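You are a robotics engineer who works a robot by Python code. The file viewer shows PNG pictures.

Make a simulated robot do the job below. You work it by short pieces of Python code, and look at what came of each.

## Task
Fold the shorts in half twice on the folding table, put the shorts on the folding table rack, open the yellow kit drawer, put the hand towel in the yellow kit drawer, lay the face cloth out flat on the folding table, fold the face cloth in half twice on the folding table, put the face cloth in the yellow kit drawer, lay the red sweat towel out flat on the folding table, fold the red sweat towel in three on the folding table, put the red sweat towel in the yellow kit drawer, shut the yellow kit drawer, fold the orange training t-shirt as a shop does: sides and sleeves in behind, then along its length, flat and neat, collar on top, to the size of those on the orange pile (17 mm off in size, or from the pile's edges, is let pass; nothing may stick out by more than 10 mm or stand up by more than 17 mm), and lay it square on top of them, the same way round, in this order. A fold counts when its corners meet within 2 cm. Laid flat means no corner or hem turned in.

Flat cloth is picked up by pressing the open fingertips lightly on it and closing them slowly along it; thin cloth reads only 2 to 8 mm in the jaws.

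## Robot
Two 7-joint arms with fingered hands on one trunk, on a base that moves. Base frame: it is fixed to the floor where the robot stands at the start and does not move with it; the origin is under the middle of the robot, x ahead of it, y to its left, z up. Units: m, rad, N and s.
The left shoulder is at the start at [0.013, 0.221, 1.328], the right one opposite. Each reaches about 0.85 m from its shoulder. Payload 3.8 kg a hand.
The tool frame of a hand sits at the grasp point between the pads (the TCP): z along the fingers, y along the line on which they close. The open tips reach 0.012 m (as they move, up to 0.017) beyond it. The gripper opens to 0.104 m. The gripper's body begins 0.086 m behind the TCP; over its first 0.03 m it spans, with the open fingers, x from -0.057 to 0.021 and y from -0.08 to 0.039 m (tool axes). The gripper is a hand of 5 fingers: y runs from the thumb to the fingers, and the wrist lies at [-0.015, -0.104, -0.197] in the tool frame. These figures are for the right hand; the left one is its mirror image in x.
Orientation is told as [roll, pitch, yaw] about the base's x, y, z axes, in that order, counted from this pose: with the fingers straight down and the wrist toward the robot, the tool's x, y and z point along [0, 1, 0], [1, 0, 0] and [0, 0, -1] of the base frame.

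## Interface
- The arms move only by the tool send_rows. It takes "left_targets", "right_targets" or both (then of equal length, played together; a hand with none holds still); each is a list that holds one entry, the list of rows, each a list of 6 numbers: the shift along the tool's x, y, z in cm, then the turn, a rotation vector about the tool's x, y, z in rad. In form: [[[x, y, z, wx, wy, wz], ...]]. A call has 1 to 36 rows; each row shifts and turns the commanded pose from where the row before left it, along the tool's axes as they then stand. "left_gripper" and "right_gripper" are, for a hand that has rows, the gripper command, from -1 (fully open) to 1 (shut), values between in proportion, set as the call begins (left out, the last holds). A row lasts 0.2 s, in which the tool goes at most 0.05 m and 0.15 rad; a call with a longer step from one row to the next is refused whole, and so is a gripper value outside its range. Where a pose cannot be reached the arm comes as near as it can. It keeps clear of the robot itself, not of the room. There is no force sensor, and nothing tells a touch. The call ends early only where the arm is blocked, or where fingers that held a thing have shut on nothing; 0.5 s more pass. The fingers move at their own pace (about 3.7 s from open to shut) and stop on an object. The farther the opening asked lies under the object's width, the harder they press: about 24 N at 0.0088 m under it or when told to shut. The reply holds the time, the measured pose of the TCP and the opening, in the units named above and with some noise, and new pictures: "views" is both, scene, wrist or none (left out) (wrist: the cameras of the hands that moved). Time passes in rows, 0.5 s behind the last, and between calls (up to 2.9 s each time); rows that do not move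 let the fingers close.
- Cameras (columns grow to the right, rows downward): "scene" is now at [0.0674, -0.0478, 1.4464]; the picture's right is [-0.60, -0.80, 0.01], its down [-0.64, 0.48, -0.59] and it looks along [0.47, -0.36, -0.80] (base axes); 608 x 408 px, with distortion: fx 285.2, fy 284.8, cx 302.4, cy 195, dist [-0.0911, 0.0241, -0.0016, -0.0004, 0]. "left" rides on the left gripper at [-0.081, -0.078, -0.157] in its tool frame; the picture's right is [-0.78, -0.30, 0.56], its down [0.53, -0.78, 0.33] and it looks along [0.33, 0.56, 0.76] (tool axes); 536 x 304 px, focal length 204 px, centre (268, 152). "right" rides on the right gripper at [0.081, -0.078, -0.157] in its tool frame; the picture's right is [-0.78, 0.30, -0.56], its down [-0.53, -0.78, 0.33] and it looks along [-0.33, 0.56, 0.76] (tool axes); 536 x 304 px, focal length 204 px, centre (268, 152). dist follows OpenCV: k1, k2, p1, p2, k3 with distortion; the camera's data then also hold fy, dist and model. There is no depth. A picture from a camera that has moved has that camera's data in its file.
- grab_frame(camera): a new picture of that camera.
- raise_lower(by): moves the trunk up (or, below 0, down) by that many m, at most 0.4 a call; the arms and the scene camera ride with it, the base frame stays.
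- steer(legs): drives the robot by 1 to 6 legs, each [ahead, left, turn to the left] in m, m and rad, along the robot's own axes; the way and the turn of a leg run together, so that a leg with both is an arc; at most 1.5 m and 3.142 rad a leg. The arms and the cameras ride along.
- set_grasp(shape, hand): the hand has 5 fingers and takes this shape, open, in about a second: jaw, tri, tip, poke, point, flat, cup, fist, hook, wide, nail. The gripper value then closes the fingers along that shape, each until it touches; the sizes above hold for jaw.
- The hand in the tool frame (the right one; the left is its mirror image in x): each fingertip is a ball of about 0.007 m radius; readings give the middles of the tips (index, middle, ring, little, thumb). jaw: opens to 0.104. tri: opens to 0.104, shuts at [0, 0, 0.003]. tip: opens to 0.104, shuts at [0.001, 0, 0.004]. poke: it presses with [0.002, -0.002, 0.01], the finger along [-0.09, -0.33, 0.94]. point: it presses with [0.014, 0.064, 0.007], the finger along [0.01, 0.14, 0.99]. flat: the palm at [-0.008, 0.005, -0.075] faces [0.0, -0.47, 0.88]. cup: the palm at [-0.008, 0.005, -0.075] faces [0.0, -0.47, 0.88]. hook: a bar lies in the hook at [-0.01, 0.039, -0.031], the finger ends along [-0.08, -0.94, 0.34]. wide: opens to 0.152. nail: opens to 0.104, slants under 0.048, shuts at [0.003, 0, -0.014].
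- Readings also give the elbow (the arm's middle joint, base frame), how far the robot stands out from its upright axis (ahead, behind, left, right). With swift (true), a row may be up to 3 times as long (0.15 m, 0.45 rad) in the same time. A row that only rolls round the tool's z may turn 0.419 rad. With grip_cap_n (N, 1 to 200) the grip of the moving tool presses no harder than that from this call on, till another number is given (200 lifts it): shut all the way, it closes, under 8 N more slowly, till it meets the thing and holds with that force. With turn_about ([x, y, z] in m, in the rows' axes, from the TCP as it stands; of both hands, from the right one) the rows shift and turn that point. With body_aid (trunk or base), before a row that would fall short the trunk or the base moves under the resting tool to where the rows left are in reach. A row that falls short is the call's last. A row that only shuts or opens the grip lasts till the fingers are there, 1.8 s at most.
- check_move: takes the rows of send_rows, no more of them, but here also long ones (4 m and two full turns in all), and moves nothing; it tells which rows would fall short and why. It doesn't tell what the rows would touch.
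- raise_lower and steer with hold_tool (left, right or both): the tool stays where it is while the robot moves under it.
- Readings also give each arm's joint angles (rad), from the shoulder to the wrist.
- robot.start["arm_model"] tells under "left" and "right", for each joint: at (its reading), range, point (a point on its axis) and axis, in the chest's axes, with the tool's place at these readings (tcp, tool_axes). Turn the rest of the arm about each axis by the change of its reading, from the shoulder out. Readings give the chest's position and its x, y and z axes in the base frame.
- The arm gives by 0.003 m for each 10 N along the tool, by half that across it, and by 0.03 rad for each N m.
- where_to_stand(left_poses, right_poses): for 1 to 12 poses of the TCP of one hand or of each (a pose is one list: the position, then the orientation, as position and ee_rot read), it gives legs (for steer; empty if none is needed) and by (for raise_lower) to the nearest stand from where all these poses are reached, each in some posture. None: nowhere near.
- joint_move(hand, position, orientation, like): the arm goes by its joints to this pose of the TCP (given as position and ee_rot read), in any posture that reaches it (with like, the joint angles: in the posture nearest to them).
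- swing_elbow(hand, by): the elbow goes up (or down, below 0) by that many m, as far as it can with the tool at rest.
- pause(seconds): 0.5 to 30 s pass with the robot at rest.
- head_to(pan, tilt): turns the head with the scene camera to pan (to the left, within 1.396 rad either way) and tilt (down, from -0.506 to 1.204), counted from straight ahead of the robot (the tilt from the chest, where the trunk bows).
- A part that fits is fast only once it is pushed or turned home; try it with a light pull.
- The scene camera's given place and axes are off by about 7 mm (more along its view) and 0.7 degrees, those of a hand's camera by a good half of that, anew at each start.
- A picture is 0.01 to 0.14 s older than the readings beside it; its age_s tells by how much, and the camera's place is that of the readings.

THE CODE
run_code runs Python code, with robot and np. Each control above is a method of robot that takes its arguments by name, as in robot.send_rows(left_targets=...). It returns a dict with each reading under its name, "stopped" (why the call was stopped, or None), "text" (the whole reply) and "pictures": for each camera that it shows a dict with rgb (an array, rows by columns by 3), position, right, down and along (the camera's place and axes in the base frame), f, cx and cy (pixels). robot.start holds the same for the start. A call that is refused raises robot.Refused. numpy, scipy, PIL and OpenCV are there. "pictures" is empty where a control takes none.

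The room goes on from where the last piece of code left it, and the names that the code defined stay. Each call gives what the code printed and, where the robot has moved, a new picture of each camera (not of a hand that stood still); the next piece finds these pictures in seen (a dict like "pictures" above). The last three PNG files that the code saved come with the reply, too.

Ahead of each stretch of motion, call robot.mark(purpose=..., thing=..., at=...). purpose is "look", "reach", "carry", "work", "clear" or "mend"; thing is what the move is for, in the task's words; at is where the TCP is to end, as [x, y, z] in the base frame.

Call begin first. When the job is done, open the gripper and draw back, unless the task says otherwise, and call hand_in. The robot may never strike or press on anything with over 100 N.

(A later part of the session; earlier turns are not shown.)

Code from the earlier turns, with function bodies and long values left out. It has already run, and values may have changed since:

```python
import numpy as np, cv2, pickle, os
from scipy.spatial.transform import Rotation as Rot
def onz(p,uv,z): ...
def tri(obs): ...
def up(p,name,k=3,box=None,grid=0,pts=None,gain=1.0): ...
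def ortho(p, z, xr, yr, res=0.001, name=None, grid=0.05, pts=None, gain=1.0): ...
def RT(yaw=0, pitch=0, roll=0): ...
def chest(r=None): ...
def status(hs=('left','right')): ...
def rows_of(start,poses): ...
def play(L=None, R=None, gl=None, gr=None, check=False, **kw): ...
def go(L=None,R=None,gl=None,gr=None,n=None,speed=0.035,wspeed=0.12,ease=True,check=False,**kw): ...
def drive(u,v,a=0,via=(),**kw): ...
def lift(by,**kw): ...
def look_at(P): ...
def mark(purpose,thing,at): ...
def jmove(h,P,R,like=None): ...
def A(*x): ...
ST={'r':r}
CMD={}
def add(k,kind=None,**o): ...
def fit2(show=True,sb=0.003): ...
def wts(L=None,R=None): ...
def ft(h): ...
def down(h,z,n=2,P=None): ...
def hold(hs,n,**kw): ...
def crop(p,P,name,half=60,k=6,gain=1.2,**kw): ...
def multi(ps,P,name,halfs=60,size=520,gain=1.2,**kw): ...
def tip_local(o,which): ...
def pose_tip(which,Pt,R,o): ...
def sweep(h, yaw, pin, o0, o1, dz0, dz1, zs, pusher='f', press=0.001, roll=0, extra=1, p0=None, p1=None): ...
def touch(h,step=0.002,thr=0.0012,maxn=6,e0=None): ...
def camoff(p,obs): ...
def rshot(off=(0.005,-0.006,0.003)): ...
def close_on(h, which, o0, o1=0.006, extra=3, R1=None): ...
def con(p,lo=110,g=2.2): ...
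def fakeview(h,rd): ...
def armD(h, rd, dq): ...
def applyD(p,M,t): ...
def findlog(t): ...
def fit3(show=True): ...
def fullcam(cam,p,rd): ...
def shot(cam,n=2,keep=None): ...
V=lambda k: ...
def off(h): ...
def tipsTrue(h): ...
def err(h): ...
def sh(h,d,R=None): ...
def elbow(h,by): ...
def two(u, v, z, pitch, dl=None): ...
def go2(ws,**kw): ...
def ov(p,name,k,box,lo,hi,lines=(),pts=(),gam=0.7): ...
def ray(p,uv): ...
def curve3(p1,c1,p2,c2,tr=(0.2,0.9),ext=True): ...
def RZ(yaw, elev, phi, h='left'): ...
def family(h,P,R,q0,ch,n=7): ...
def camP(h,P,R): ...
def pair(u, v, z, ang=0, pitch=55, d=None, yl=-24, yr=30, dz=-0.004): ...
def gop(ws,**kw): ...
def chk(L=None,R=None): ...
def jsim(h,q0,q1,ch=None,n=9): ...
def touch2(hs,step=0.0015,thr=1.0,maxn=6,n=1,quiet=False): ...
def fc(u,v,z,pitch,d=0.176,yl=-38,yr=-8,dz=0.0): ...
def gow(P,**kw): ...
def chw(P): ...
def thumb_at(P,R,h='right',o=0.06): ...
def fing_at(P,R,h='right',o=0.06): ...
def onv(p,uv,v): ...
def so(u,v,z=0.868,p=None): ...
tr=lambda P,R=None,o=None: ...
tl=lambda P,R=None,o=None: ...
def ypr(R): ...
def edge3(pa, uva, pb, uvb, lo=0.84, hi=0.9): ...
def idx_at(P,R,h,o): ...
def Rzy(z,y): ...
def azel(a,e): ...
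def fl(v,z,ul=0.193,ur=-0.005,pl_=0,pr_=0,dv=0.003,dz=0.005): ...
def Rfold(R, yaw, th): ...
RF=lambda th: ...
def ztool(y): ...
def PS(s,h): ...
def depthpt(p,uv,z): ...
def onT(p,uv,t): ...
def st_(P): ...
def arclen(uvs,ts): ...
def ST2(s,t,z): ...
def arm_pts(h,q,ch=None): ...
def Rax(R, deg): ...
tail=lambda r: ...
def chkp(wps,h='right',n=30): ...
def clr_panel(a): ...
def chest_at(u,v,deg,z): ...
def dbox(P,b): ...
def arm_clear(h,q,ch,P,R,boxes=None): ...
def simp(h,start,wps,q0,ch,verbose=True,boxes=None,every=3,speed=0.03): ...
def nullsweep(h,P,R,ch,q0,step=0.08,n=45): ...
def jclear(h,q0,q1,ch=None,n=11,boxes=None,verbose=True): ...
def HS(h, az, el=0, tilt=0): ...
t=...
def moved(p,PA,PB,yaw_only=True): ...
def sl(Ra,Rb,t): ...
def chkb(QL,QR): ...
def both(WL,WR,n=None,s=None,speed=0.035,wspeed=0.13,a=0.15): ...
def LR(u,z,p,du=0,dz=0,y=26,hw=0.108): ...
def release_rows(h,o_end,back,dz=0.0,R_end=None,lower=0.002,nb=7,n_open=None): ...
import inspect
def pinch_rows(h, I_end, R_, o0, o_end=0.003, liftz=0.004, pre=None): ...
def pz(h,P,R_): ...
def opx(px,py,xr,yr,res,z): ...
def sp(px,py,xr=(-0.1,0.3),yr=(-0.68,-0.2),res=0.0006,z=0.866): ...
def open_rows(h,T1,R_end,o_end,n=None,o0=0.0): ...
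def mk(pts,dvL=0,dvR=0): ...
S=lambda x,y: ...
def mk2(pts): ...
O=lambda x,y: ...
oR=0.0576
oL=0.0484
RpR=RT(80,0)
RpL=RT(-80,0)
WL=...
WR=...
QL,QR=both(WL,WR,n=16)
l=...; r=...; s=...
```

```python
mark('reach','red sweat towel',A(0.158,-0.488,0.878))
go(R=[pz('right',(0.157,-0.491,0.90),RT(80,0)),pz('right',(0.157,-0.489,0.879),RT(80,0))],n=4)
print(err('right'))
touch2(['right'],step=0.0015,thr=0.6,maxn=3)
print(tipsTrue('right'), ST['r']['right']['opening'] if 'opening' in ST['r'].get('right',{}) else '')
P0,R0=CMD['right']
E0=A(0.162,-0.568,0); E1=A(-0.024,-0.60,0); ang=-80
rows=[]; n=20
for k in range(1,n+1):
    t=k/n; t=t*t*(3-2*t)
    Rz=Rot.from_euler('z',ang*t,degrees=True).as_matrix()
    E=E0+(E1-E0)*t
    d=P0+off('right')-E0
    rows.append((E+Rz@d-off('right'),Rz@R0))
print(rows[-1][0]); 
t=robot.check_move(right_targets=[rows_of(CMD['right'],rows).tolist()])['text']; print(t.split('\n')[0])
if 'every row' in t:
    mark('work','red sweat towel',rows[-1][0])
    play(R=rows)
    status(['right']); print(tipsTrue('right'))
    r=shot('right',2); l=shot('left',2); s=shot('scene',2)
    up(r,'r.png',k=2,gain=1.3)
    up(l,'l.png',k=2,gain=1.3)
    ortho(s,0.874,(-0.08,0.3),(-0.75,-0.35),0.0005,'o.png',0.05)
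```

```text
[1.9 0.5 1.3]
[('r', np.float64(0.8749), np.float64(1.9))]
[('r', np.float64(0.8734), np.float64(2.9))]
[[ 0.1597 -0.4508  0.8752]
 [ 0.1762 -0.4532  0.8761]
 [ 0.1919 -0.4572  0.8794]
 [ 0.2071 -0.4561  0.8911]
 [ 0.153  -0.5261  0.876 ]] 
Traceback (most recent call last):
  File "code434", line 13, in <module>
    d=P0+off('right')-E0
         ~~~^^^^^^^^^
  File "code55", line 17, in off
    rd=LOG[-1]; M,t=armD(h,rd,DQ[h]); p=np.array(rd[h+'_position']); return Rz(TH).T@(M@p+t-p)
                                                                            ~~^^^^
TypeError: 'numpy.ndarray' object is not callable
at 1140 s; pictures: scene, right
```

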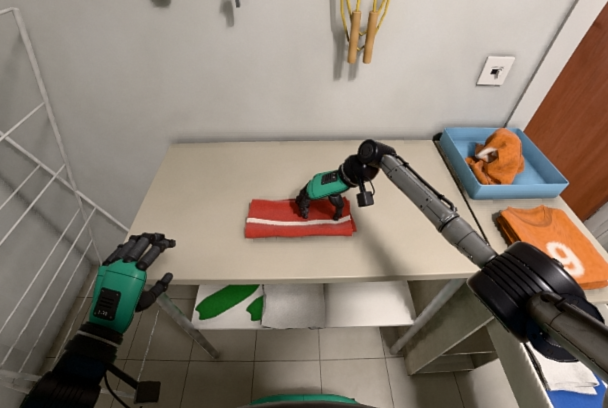

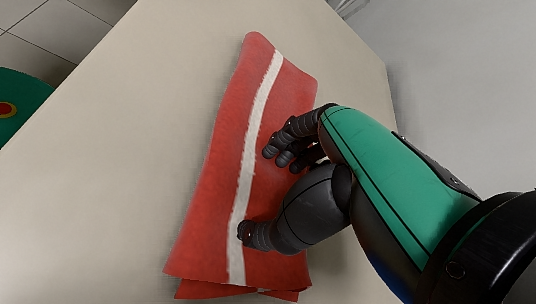

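```python
import subprocess, types
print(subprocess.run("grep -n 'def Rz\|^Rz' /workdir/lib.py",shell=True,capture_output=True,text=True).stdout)
def names(co):
    s_=set(co.co_names)
    for c in co.co_consts:
        if isinstance(c,types.CodeType): s_|=names(c)
    return s_
used={}
for k_,v_ in list(globals().items()):
    if isinstance(v_,types.FunctionType) and v_.__globals__ is globals():
        for nm in names(v_.__code__):
            if nm in globals(): used.setdefault(nm,[]).append(k_)
print({k_:(type(globals()[k_]).__name__,v_[:3]) for k_,v_ in used.items() if not isinstance(globals()[k_],(types.FunctionType,types.ModuleType,type))})
print(sorted(k_ for k_ in used if isinstance(globals()[k_],types.FunctionType)))
```

```text
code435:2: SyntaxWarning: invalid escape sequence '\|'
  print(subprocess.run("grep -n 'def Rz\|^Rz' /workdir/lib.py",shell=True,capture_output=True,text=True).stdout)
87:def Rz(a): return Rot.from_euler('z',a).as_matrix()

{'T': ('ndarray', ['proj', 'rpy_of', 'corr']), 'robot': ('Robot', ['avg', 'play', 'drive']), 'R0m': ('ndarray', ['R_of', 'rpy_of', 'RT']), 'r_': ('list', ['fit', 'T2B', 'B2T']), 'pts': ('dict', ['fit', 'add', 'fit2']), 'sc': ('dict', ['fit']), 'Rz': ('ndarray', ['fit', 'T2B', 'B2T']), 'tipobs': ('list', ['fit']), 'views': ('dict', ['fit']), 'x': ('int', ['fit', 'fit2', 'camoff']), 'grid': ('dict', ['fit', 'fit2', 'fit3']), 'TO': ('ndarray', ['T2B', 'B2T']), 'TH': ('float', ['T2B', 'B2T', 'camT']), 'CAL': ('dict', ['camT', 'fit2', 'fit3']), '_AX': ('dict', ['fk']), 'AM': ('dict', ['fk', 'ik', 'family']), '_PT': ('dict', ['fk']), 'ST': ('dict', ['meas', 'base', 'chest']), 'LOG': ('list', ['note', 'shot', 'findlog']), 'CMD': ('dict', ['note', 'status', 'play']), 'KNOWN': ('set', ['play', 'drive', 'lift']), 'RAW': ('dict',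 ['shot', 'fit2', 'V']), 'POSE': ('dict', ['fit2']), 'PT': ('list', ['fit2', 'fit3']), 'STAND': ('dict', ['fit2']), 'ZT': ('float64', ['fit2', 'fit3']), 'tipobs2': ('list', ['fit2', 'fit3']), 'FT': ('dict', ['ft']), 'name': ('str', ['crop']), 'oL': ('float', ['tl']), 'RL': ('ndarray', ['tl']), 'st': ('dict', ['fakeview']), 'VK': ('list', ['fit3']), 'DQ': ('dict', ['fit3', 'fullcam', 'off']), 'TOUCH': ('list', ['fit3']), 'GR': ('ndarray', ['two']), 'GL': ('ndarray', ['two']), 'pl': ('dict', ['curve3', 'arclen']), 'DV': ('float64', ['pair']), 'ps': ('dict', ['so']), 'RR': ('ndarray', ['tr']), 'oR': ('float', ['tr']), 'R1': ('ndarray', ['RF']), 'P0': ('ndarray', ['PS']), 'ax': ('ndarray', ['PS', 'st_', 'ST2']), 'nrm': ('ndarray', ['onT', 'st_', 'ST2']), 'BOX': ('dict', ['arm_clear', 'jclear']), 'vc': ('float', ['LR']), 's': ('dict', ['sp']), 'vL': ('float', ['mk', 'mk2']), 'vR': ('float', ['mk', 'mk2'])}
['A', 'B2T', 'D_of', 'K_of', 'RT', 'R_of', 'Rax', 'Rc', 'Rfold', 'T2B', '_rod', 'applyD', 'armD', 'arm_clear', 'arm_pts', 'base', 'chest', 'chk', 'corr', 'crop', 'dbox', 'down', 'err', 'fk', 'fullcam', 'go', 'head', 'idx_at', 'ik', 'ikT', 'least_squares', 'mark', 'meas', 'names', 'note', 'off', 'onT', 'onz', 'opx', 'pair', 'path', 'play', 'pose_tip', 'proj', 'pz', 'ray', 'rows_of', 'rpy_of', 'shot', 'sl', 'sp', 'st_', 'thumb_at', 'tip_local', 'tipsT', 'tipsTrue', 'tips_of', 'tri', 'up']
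at 1140 s; pictures: none, as the robot has not moved
```

```python
def Rz(a): return Rot.from_euler('z',a).as_matrix()
def swing_rows(h,E0,E1,ang,n=20,dz=0.0):
    Pa,Ra=CMD[h]; rows=[]; of=off(h); d=Pa+of-E0
    for k in range(1,n+1):
        t=k/n; t=t*t*(3-2*t); M=Rz(np.radians(ang*t))
        rows.append((E0+(E1-E0)*t+M@d-of+A(0,0,dz*min(1,k/2)),M@Ra))
    return rows
rows=swing_rows('right',A(0.162,-0.568,0),A(-0.024,-0.60,0),-80,20,dz=0.001)
print(rows[-1][0])
t=robot.check_move(right_targets=[rows_of(CMD['right'],rows).tolist()])['text']; print(t.split('\n')[0])
if 'every row' in t:
    mark('work','red sweat towel',rows[-1][0])
    play(R=rows)
    status(['right']); print(tipsTrue('right'))
    r=shot('right',2); l=shot('left',2); s=shot('scene',2)
    up(r,'r.png',k=2,gain=1.3)
    up(l,'l.png',k=2,gain=1.3)
    ortho(s,0.874,(-0.08,0.3),(-0.75,-0.35),0.0005,'o.png',0.05)
```

```text
[ 0.0498 -0.5805  0.8744]
every row is in reach
t 1144.8 base [-0.3822 -0.4363 -0.0095] chest [-0.4049 -0.4373  1.303 ] trunk [-0.373, 0.083] out [0.5, 0.39, 0.36, 0.4]
  right [ 0.0527 -0.5794  0.8769] err [2.8689 1.1513 2.5423] mm [ 0.004 -0.005  0.007] open 0.0624 q [0.063, 0.438, -0.489, 1.97, 0.049, -1.234, 0.62] elb [-0.3285 -0.7701  1.0331]
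[[ 0.0922 -0.5726  0.8756]
 [ 0.0929 -0.5892  0.8764]
 [ 0.0918 -0.6054  0.8797]
 [ 0.0956 -0.6202  0.8913]
 [ 0.0175 -0.5782  0.8752]]
at 1145 s; pictures: scene, right, r.png, l.png, o.png
```

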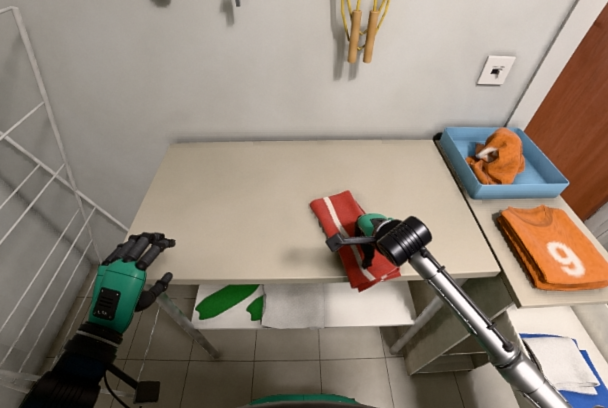

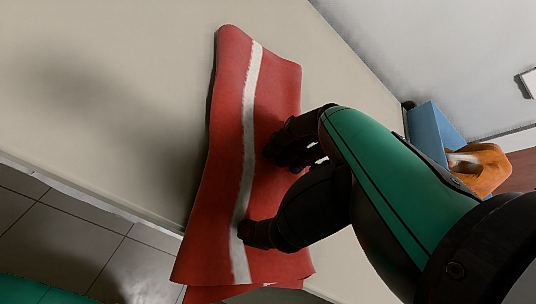

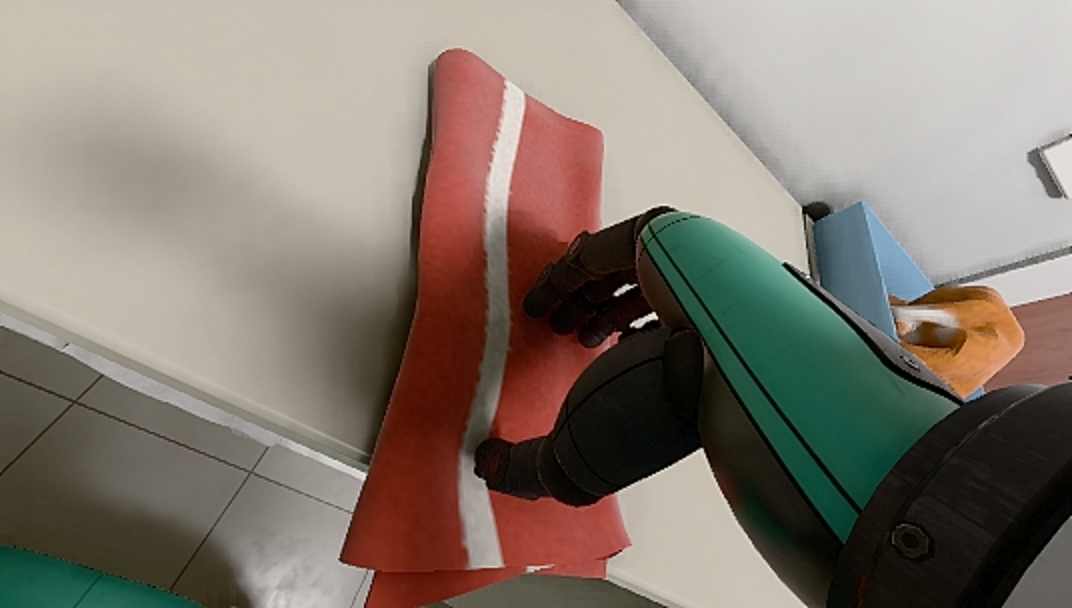

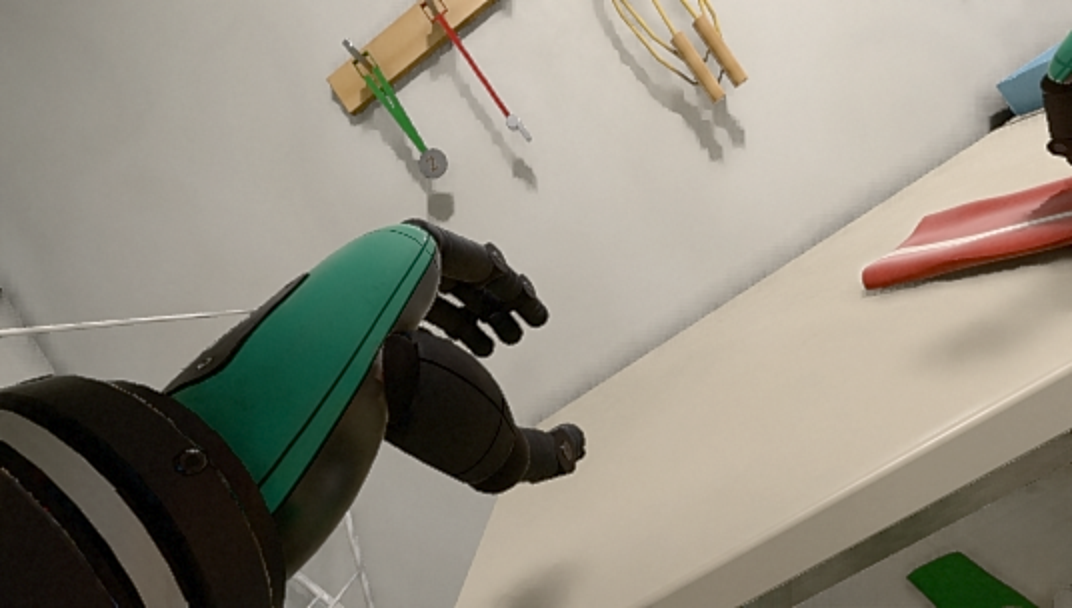

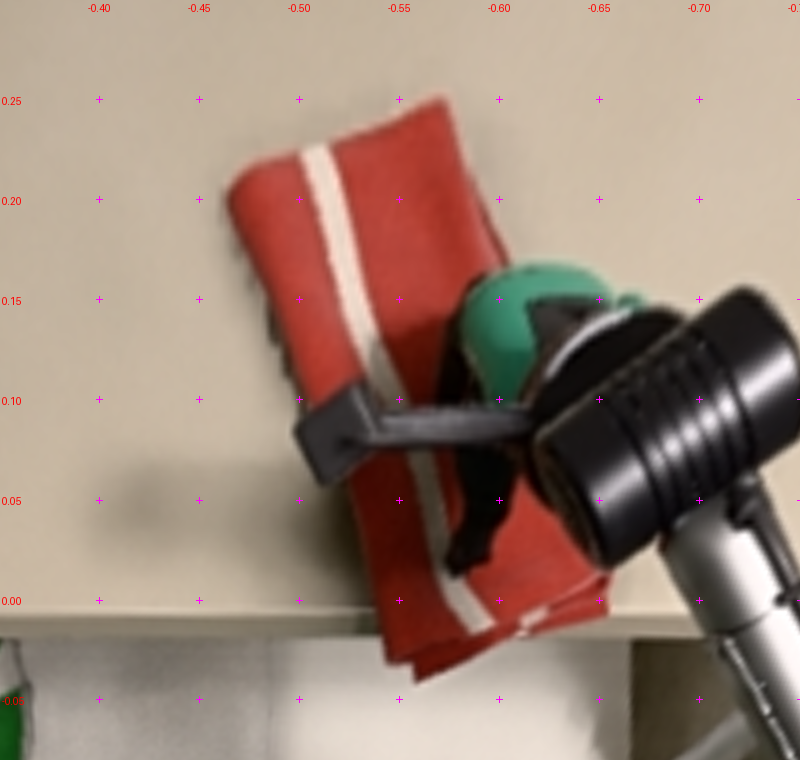

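```python
rows=swing_rows('right',A(-0.012,-0.60,0),A(-0.027,-0.599,0),-5,4,dz=0.0)
play(R=rows)
o4=0.06; RP=RT(14,65)
W=[(CMD['right'][0]+A(0,0,0.022),RT(-4,3)),thumb_at(A(-0.04,-0.592,0.905),RT(5,28),'right',o4),thumb_at(A(-0.062,-0.60,0.875),RT(11,52),'right',o4),thumb_at(A(-0.058,-0.605,0.845),RP,'right',o4)]
if chkp(W):
    mark('reach','red sweat towel',A(-0.01,-0.598,0.868))
    go(R=W,n=13)
    status(['right']); print(tipsTrue('right'))
    r=shot('right',2); s=shot('scene',2)
    up(r,'r.png',k=3,box=(60,40,420,304),gain=1.4)
    ortho(s,0.874,(-0.08,0.3),(-0.75,-0.35),0.0005,'o.png',0.05)
```

```text
9 every row is in reach
t 1150.7 base [-0.3822 -0.4363 -0.0095] chest [-0.4048 -0.4376  1.3033] trunk [-0.373, 0.083] out [0.38, 0.39, 0.36, 0.5]
  right [-0.0448 -0.6031  0.8776] err [ 2.5561 -0.7744 -0.4288] mm [-0.002  0.003 -0.002] open 0.0596 q [-0.25, 0.836, -0.906, 1.724, -2.058, -1.089, 2.538] elb [-0.4058 -0.8594  1.0929]
[[-0.0257 -0.5917  0.9105]
 [-0.0216 -0.6083  0.9102]
 [-0.0218 -0.6245  0.9118]
 [-0.0269 -0.641   0.9202]
 [-0.0579 -0.6055  0.8433]]
at 1151 s; pictures: scene, right, r.png, o.png
```

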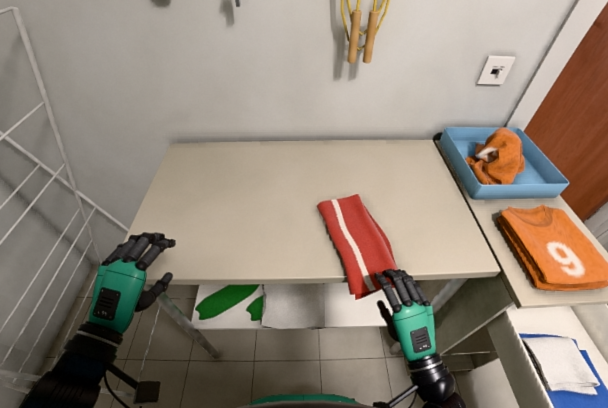

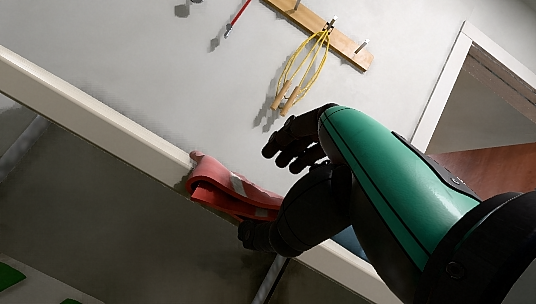

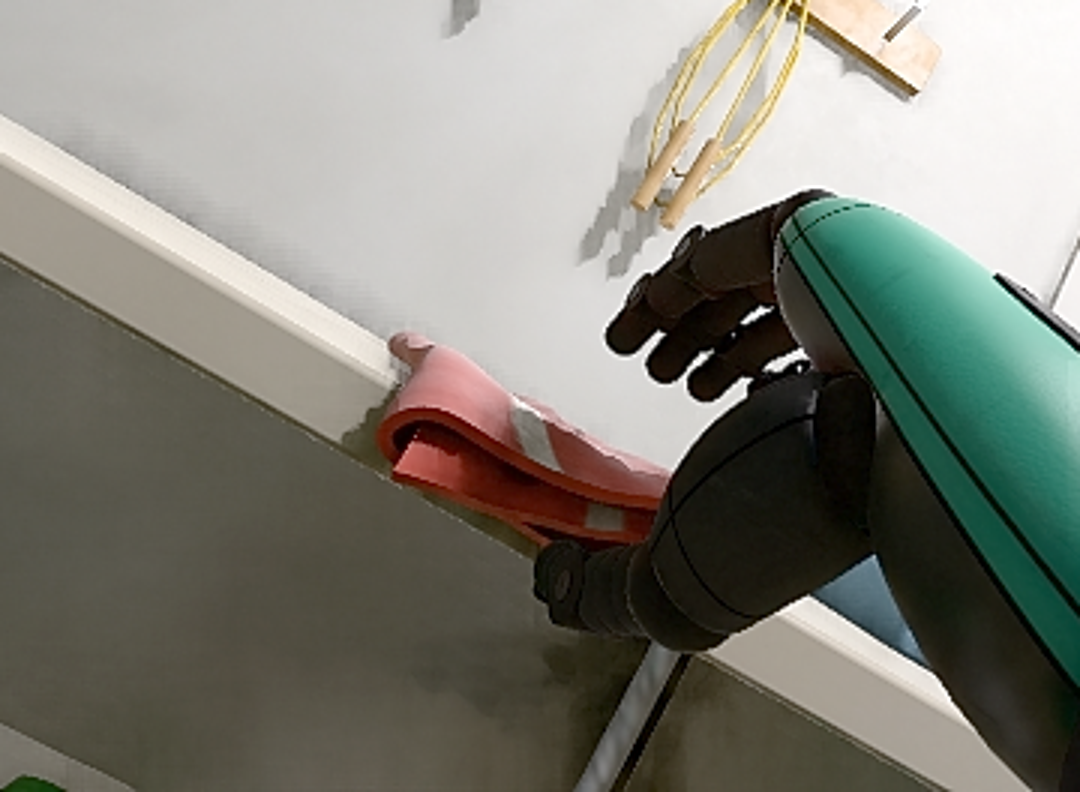

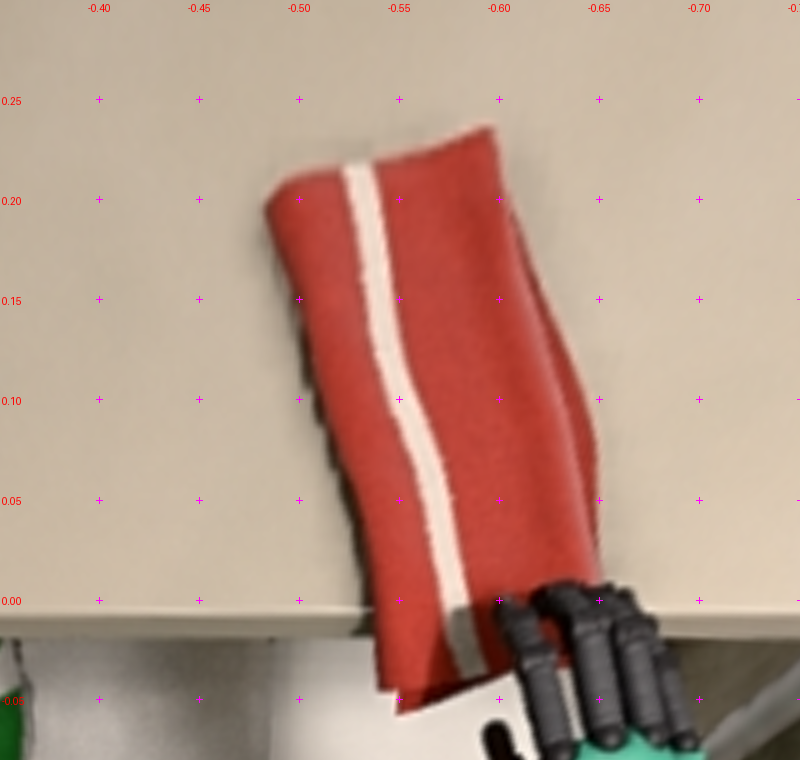

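```python
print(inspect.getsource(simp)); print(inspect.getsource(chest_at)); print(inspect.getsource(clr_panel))
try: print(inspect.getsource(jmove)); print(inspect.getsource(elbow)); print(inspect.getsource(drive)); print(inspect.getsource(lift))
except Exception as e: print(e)
print([np.round(j['range'],2) for j in robot.start['arm_model']['right']['joints']] if 'joints' in robot.start['arm_model']['right'] else robot.start['arm_model']['right'])
print(arm_pts('right',np.array(ST['r']['right_joints'])) if 'right_joints' in ST['r'] else [k for k in ST['r']])
```

```text
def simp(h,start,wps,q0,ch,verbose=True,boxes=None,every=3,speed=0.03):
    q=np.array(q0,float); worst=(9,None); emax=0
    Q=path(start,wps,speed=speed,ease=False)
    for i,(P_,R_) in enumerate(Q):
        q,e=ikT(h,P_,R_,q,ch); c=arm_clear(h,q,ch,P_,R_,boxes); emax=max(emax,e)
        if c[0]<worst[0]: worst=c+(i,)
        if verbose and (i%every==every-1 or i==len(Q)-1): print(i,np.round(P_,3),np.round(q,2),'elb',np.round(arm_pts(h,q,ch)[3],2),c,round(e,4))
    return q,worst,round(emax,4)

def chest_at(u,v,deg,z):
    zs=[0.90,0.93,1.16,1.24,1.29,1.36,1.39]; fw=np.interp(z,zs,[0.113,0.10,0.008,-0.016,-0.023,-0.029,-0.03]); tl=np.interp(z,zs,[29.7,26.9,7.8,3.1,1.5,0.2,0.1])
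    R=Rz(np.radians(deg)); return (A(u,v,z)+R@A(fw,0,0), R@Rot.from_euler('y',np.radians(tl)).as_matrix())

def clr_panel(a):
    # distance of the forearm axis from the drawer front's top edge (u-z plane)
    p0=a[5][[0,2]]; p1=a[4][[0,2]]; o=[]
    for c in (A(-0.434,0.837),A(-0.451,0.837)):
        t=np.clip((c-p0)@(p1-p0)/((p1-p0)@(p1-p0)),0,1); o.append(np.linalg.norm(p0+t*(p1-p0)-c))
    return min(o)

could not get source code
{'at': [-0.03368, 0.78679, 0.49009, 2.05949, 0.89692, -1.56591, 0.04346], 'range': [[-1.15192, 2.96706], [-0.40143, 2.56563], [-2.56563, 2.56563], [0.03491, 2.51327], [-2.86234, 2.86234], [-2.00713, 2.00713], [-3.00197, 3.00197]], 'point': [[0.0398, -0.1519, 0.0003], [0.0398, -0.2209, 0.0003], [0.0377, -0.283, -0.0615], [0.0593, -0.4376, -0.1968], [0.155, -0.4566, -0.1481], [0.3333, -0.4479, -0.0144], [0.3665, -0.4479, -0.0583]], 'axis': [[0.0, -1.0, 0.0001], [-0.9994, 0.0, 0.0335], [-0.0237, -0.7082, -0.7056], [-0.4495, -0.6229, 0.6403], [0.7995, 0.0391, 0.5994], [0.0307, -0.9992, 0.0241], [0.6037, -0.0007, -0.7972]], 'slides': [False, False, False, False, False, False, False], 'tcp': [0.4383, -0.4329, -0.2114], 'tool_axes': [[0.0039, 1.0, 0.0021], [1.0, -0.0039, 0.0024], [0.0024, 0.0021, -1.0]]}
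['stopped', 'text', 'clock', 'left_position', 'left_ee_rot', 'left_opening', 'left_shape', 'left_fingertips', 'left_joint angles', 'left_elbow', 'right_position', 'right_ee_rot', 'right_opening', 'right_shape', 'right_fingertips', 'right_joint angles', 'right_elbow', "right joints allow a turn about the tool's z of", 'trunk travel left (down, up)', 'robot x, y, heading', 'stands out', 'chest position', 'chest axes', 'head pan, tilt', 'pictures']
at 1151 s; pictures: none, as the robot has not moved
```

```python
qR=lambda: np.array(ST['r']['right_joint angles']); qL=lambda: np.array(ST['r']['left_joint angles'])
Wp=[pz('right',(-0.008,-0.593,0.868),RP)]
Wl=[pz('right',(-0.005,-0.593,0.91),RT(14,58)),pz('right',(0.03,-0.585,0.99),RT(14,42)),pz('right',(0.075,-0.58,1.07),RT(12,25)),pz('right',(0.09,-0.60,1.12),RT(8,15))]
q1,w,e=simp('right',CMD['right'],Wp+Wl,qR(),chest(),every=2); print(w,e)
chkp(Wp+Wl)
for bu,bv,cz in ((-0.52,-0.63,1.36),(-0.58,-0.63,1.36),(-0.62,-0.63,1.36)):
    ch=chest_at(bu,bv,0,cz); d=A(bu+0.382,bv+0.436,cz-1.303)
    Wd=[(A(-0.22,-0.95,1.10),RT(0,8)),(A(-0.37,-1.05,1.0),RT(0,0)),(A(-0.385,-1.055,0.94),RT(0,-5)),(A(-0.33,-1.055,0.89),RT(0,-10)),(A(-0.25,-1.055,0.82),RT(0,-16)),(A(-0.185,-1.055,0.77),RT(0,-22))]
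    print(bu); q2,w,e=simp('right',(Wl[-1][0]+d,Wl[-1][1]),Wd,[0.1,0.5,-0.4,2.0,0.2,-1.0,0.3],ch,every=4); print(w,e)
```

```text
1 [-0.008 -0.594  0.879] [-0.19  0.8  -0.88  1.73 -1.99 -0.96  2.5 ] elb [-0.39 -0.85  1.08] (0.056, (4, 'table')) 0.0
3 [ 0.003 -0.592  0.94 ] [-0.31  0.93 -0.68  2.1  -1.55 -0.71  2.1 ] elb [-0.41 -0.88  1.12] (0.096, (4, 'table')) 0.0
5 [ 0.03  -0.586  0.992] [-0.19  1.01 -0.6   2.32 -0.78 -0.67  1.5 ] elb [-0.38 -0.9   1.13] (0.145, (4, 'table')) 0.0
7 [ 0.06  -0.582  1.042] [ 0.19  1.05 -0.67  2.39 -0.09 -0.9   1.11] elb [-0.32 -0.9   1.15] (0.204, (4, 'table')) 0.0
9 [ 0.082 -0.587  1.093] [ 0.51  0.98 -0.66  2.35  0.38 -1.2   0.9 ] elb [-0.26 -0.89  1.16] (0.265, (4, 'table')) 0.0001
10 [ 0.088 -0.601  1.119] [ 0.64  0.95 -0.63  2.31  0.56 -1.35  0.83] elb [-0.24 -0.89  1.17] (0.291, (0, 'cabtop')) 0.0001
(0.056, (4, 'table'), 1) 0.0001
8 every row is in reach
-0.52
3 [-0.132 -0.876  1.144] [-0.08  0.63  0.12  2.48  0.53 -1.48  0.37] elb [-0.5  -1.03  1.12] (0.233, (0, 'panel')) 0.0114
7 [-0.217 -0.948  1.102] [-0.35  0.27  0.57  2.48  0.68 -1.5  -0.11] elb [-0.58 -0.94  1.09] (0.215, (0, 'panel')) 0.0415
11 [-0.314 -1.017  1.053] [-0.58 -0.04  0.98  2.48  0.95 -1.48 -0.57] elb [-0.66 -0.86  1.11] (0.258, (1, 'panel')) 0.0244
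15 [-0.379 -1.053  0.975] [-0.72 -0.18  1.01  2.38  0.96 -1.36 -0.81] elb [-0.69 -0.82  1.13] (0.187, (4, 'panel')) 0.0
19 [-0.323 -1.055  0.883] [-0.52 -0.06  0.77  2.09  0.61 -1.3  -0.72] elb [-0.64 -0.85  1.1 ] (0.131, (4, 'panel')) 0.0
23 [-0.232 -1.055  0.806] [-0.2   0.07  0.59  1.65  0.36 -1.24 -0.61] elb [-0.54 -0.89  1.07] (0.058, (4, 'drawer')) 0.0
25 [-0.185 -1.055  0.77 ] [ 0.01  0.14  0.51  1.34  0.26 -1.19 -0.57] elb [-0.48 -0.91  1.07] (0.021, (4, 'drawer')) 0.0
(0.021, (4, 'drawer'), 25) 0.0418
-0.58
3 [-0.169 -0.892  1.135] [-0.07  0.64  0.12  2.43  0.53 -1.44  0.36] elb [-0.56 -1.03  1.13] (0.243, (0, 'panel')) 0.0
7 [-0.241 -0.969  1.087] [-0.51  0.54  0.52  2.48  0.68 -1.3   0.15] elb [-0.67 -1.01  1.14] (0.287, (1, 'panel')) 0.0018
11 [-0.338 -1.034  1.035] [-0.85  0.3   0.82  2.46  0.93 -1.16 -0.23] elb [-0.76 -0.96  1.17] (0.251, (4, 'panel')) 0.0
15 [-0.385 -1.055  0.942] [-0.91  0.25  0.72  2.26  0.9  -1.04 -0.4 ] elb [-0.77 -0.94  1.17] (0.155, (4, 'panel')) 0.0
19 [-0.299 -1.055  0.863] [-0.51  0.43  0.41  1.88  0.66 -1.1  -0.25] elb [-0.67 -0.98  1.12] (0.115, (4, 'drawer')) 0.0
23 [-0.209 -1.055  0.788] [-0.01  0.46  0.13  1.3   0.55 -1.08 -0.26] elb [-0.54 -0.98  1.1 ] (0.039, (4, 'drawer')) 0.0
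24 [-0.185 -1.055  0.77 ] [ 0.14  0.44  0.06  1.1   0.52 -1.05 -0.29] elb [-0.5  -0.98  1.1 ] (0.021, (4, 'drawer')) 0.0001
(0.021, (4, 'drawer'), 24) 0.0031
-0.62
3 [-0.189 -0.903  1.129] [-0.02  0.65  0.1   2.34  0.53 -1.41  0.34] elb [-0.59 -1.03  1.13] (0.252, (0, 'panel')) 0.0
7 [-0.255 -0.983  1.078] [-0.43  0.6   0.47  2.37  0.69 -1.29  0.15] elb [-0.68 -1.03  1.14] (0.289, (1, 'panel')) 0.0
11 [-0.354 -1.043  1.021] [-0.79  0.4   0.75  2.36  0.89 -1.14 -0.18] elb [-0.78 -0.98  1.16] (0.235, (4, 'panel')) 0.0
15 [-0.376 -1.055  0.923] [-0.76  0.4   0.58  2.14  0.79 -1.05 -0.25] elb [-0.77 -0.98  1.15] (0.139, (4, 'panel')) 0.0
19 [-0.279 -1.055  0.844] [-0.28  0.54  0.23  1.66  0.64 -1.08 -0.17] elb [-0.65 -1.01  1.11] (0.096, (4, 'drawer')) 0.0
23 [-0.185 -1.055  0.77 ] [ 0.33  0.46 -0.05  0.88  0.55 -1.   -0.3 ] elb [-0.5  -0.98  1.12] (0.021, (4, 'drawer')) 0.0002
(0.021, (4, 'drawer'), 23) 0.0002
at 1151 s; pictures: scene
```

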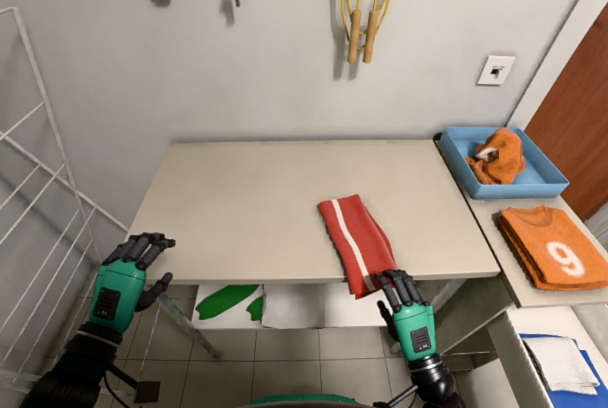

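```python
W=[thumb_at(A(-0.054,-0.603,0.824),RP,'right',o4),thumb_at(A(-0.036,-0.598,0.815),RP,'right',o4)]
mark('reach','red sweat towel',A(-0.008,-0.592,0.868))
go(R=W,n=5)
print(tipsTrue('right'))
Q=pinch_rows('right',A(-0.003,-0.584,0.878),RP,o4,o_end=0.007,liftz=0.0)
print(Q[-1][0]+off('right')+RP@tip_local(0.007,'t'))
play(R=Q+[Q[-1]]*2,gr=1)
status(['right']); print(tipsTrue('right'))
r=shot('right',2); s=shot('scene',2)
up(r,'r.png',k=5,box=(150,90,370,280),gain=1.6)
ortho(s,0.874,(-0.08,0.3),(-0.75,-0.35),0.0005,'o.png',0.05)
```

```text
[[-0.0028 -0.5843  0.882 ]
 [ 0.0014 -0.6009  0.8816]
 [ 0.0012 -0.6171  0.8832]
 [-0.004  -0.6337  0.8916]
 [-0.0348 -0.598   0.8147]]
[-0.0115 -0.5923  0.8596]
t 1155.1 base [-0.3822 -0.4363 -0.0095] chest [-0.405  -0.4374  1.3033] trunk [-0.373, 0.083] out [0.39, 0.39, 0.36, 0.49]
  right [-0.0081 -0.5933  0.8712] err [ 2.8435 -0.7235  1.5428] mm [-0.002 -0.002 -0.   ] open 0.0 q [-0.155, 0.766, -0.911, 1.644, -2.053, -1.03, 2.557] elb [-0.3879 -0.8442  1.0761]
[[-0.0006 -0.5874  0.8759]
 [ 0.0026 -0.6011  0.8753]
 [ 0.0031 -0.6186  0.8747]
 [-0.0064 -0.6347  0.8799]
 [-0.0077 -0.5944  0.8584]]
at 1155 s; pictures: scene, right, r.png, o.png
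```

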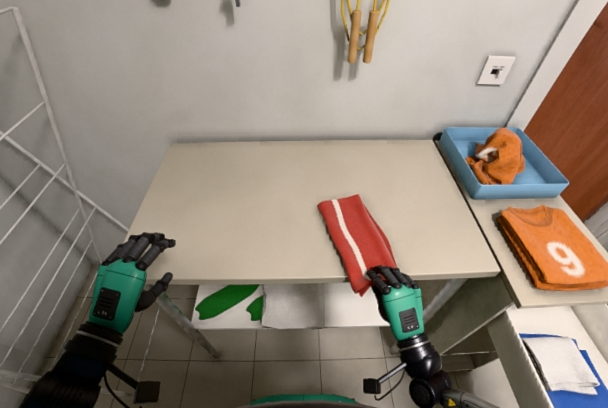

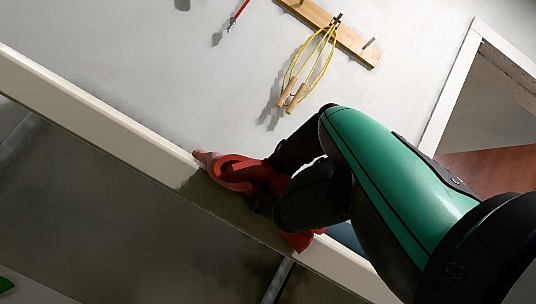

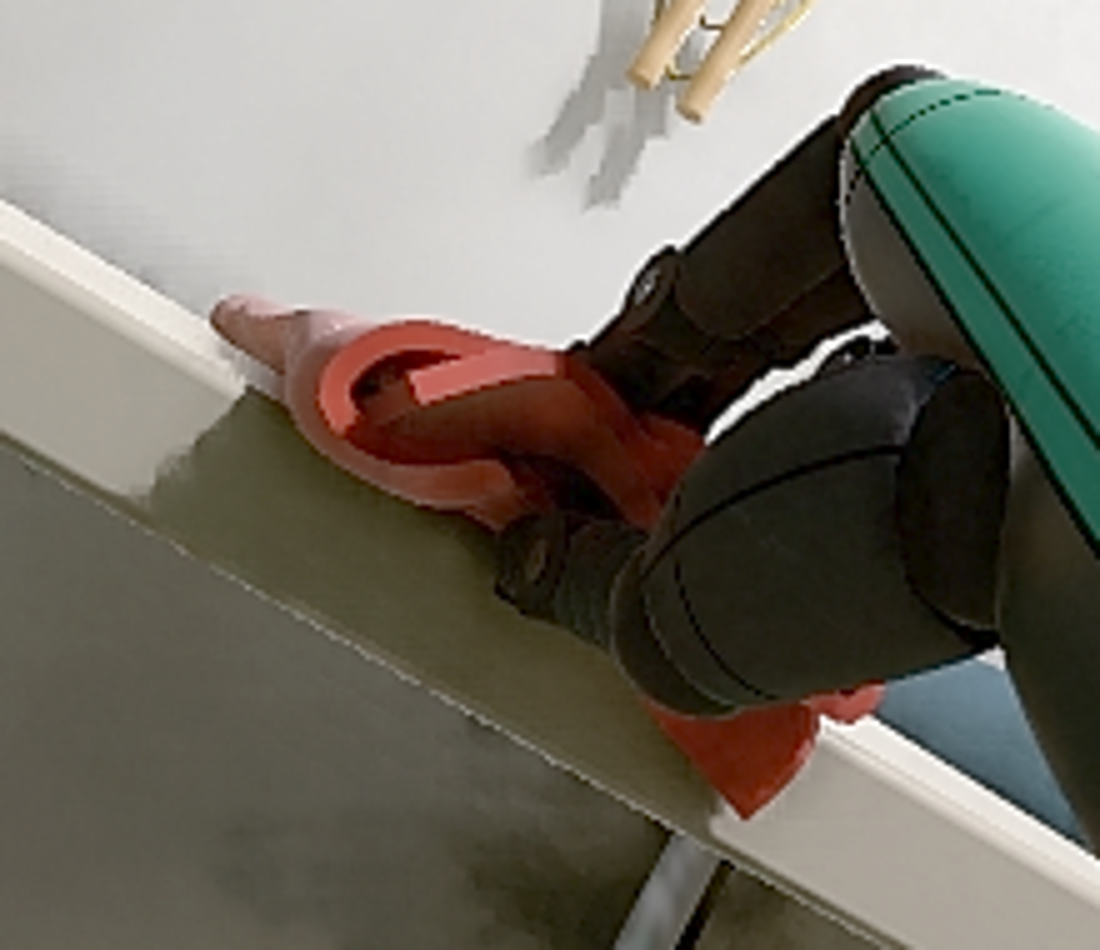

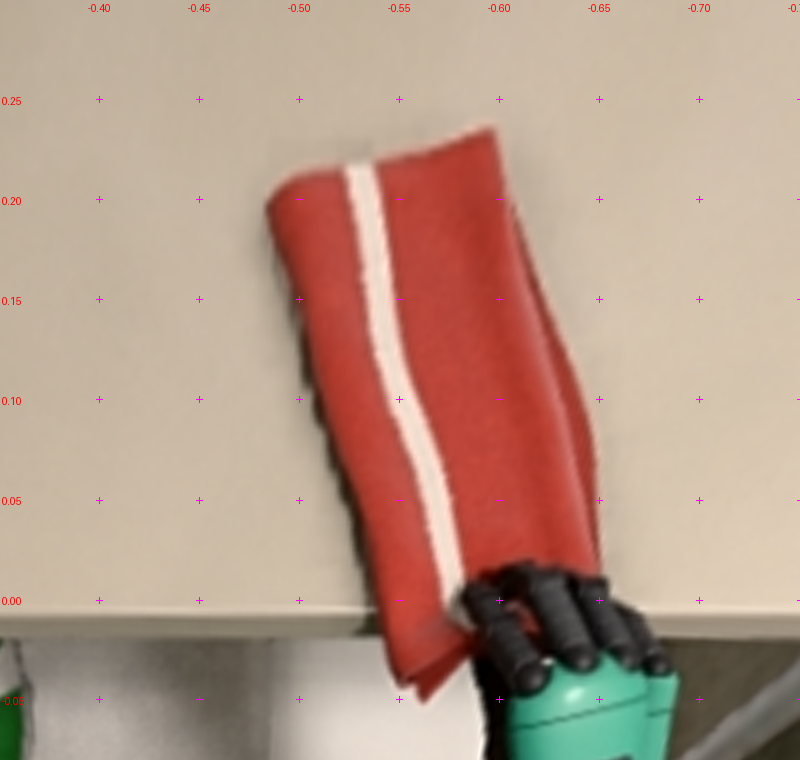

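```python
Wl=[pz('right',(-0.008,-0.593,0.91),RT(14,60)),pz('right',(0.022,-0.585,0.99),RT(14,45)),pz('right',(0.065,-0.575,1.065),RT(13,28)),pz('right',(0.085,-0.58,1.125),RT(10,15))]
if chkp(Wl):
    mark('carry','red sweat towel',A(0.085,-0.58,1.125))
    go(R=Wl,n=18)
    status(['right'])
    r=shot('right',2); s=shot('scene',2); l=shot('left',2)
    up(r,'r.png',k=2,gain=1.4); up(l,'l.png',k=2,gain=1.2)
    up(s,'s.png',k=4,box=(260,60,480,290))
```

```text
7 every row is in reach
t 1159.0 base [-0.3822 -0.4363 -0.0095] chest [-0.4047 -0.4378  1.3038] trunk [-0.373, 0.083] out [0.5, 0.39, 0.36, 0.51]
  right [ 0.0858 -0.5816  1.1233] err [ 2.5726 -0.7179 -0.2357] mm [ 0.005  0.003 -0.003] open 0.0 q [0.675, 0.897, -0.656, 2.306, 0.559, -1.379, 0.824] elb [-0.2292 -0.8766  1.1619]
at 1160 s; pictures: scene, right, r.png, l.png, s.png
```

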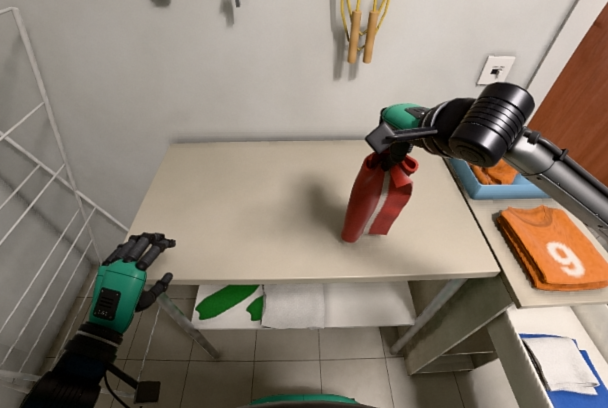

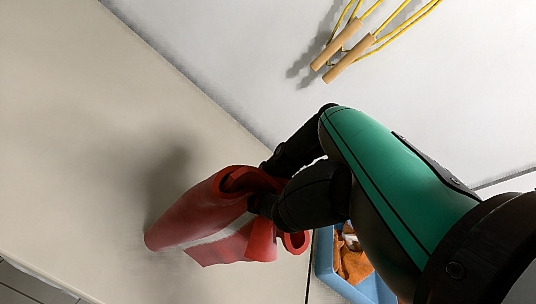

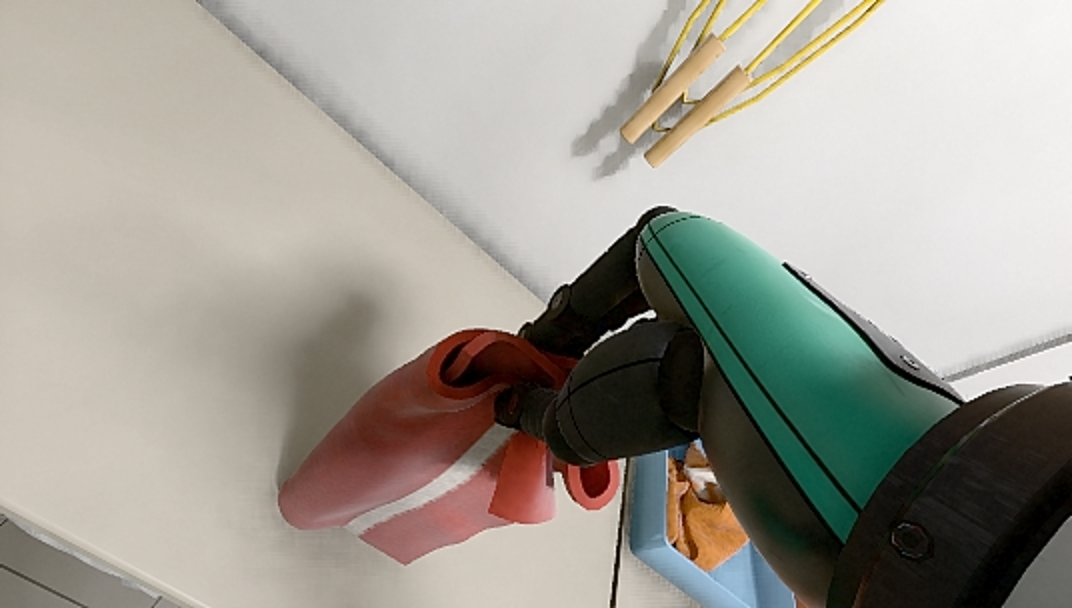

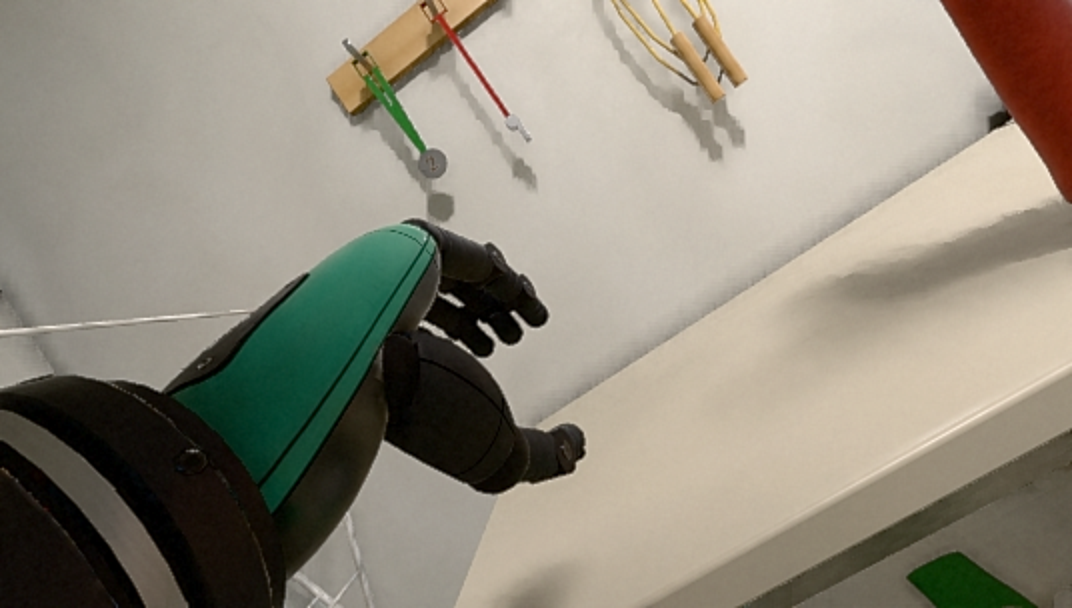

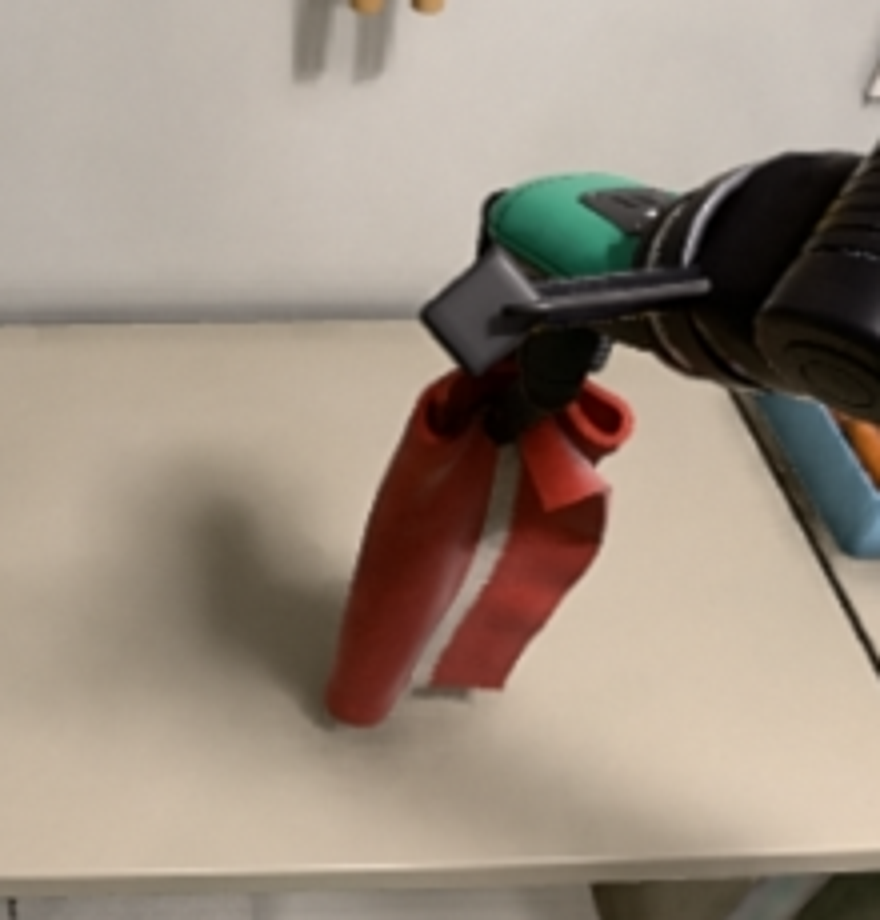

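```python
S2=lambda x,y:(260+x/4,60+y/4)
print('flap bottom corner',tri([(r,(407/2,564/2)),(s,S2(503,688))]))
print('stripe bottom',tri([(r,(352/2,530/2)),(s,S2(422,686))]))
print('fold bottom',tri([(r,(290/2,520/2)),(s,S2(345,723))]))
print('droop corner',tri([(r,(489/2,511/2)),(s,S2(547,511))]))
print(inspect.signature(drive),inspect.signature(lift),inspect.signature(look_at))
```

```text
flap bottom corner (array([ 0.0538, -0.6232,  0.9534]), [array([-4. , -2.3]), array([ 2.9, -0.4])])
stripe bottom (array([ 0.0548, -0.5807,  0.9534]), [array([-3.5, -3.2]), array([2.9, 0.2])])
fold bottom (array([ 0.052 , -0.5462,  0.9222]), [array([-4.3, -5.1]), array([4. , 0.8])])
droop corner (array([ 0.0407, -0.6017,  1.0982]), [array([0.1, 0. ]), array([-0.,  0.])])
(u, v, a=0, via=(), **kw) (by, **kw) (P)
at 1160 s; pictures: none, as the robot has not moved
```

```python
mark('carry','red sweat towel',A(-0.12,-0.775,1.18))
lift(0.055)
drive(-0.59,-0.625,0)
look_at(A(-0.28,-1.05,0.75))
status(['left','right'])
r=shot('right',2); s=shot('scene',2)
up(r,'r.png',k=2,gain=1.3); up(s,'s.png',k=2)
```

```text
t 1167.0 base [-0.5875 -0.6263 -0.0025] chest [-0.618  -0.6239  1.3593] trunk [-0.429, 0.028] out [0.5, 0.36, 0.39, 0.48]
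  left [-0.2465 -0.3852  1.0564] err [ 0.6455  0.8021 -0.5   ] mm [-0.001  0.002  0.001] open 0.0498 q [-0.909, 0.337, 0.162, 2.3, -0.101, 0.229, 0.429] elb [-0.7776 -0.3022  1.1688]
  right [-0.1209 -0.7638  1.178 ] err [ 0.6624  0.9007 -0.1   ] mm [-0.002  0.002 -0.001] open 0.0 q [0.529, 0.744, -0.508, 2.286, 0.478, -1.452, 0.679] elb [-0.4417 -1.0318  1.178 ]
at 1168 s; pictures: scene, right, left, r.png, s.png
```

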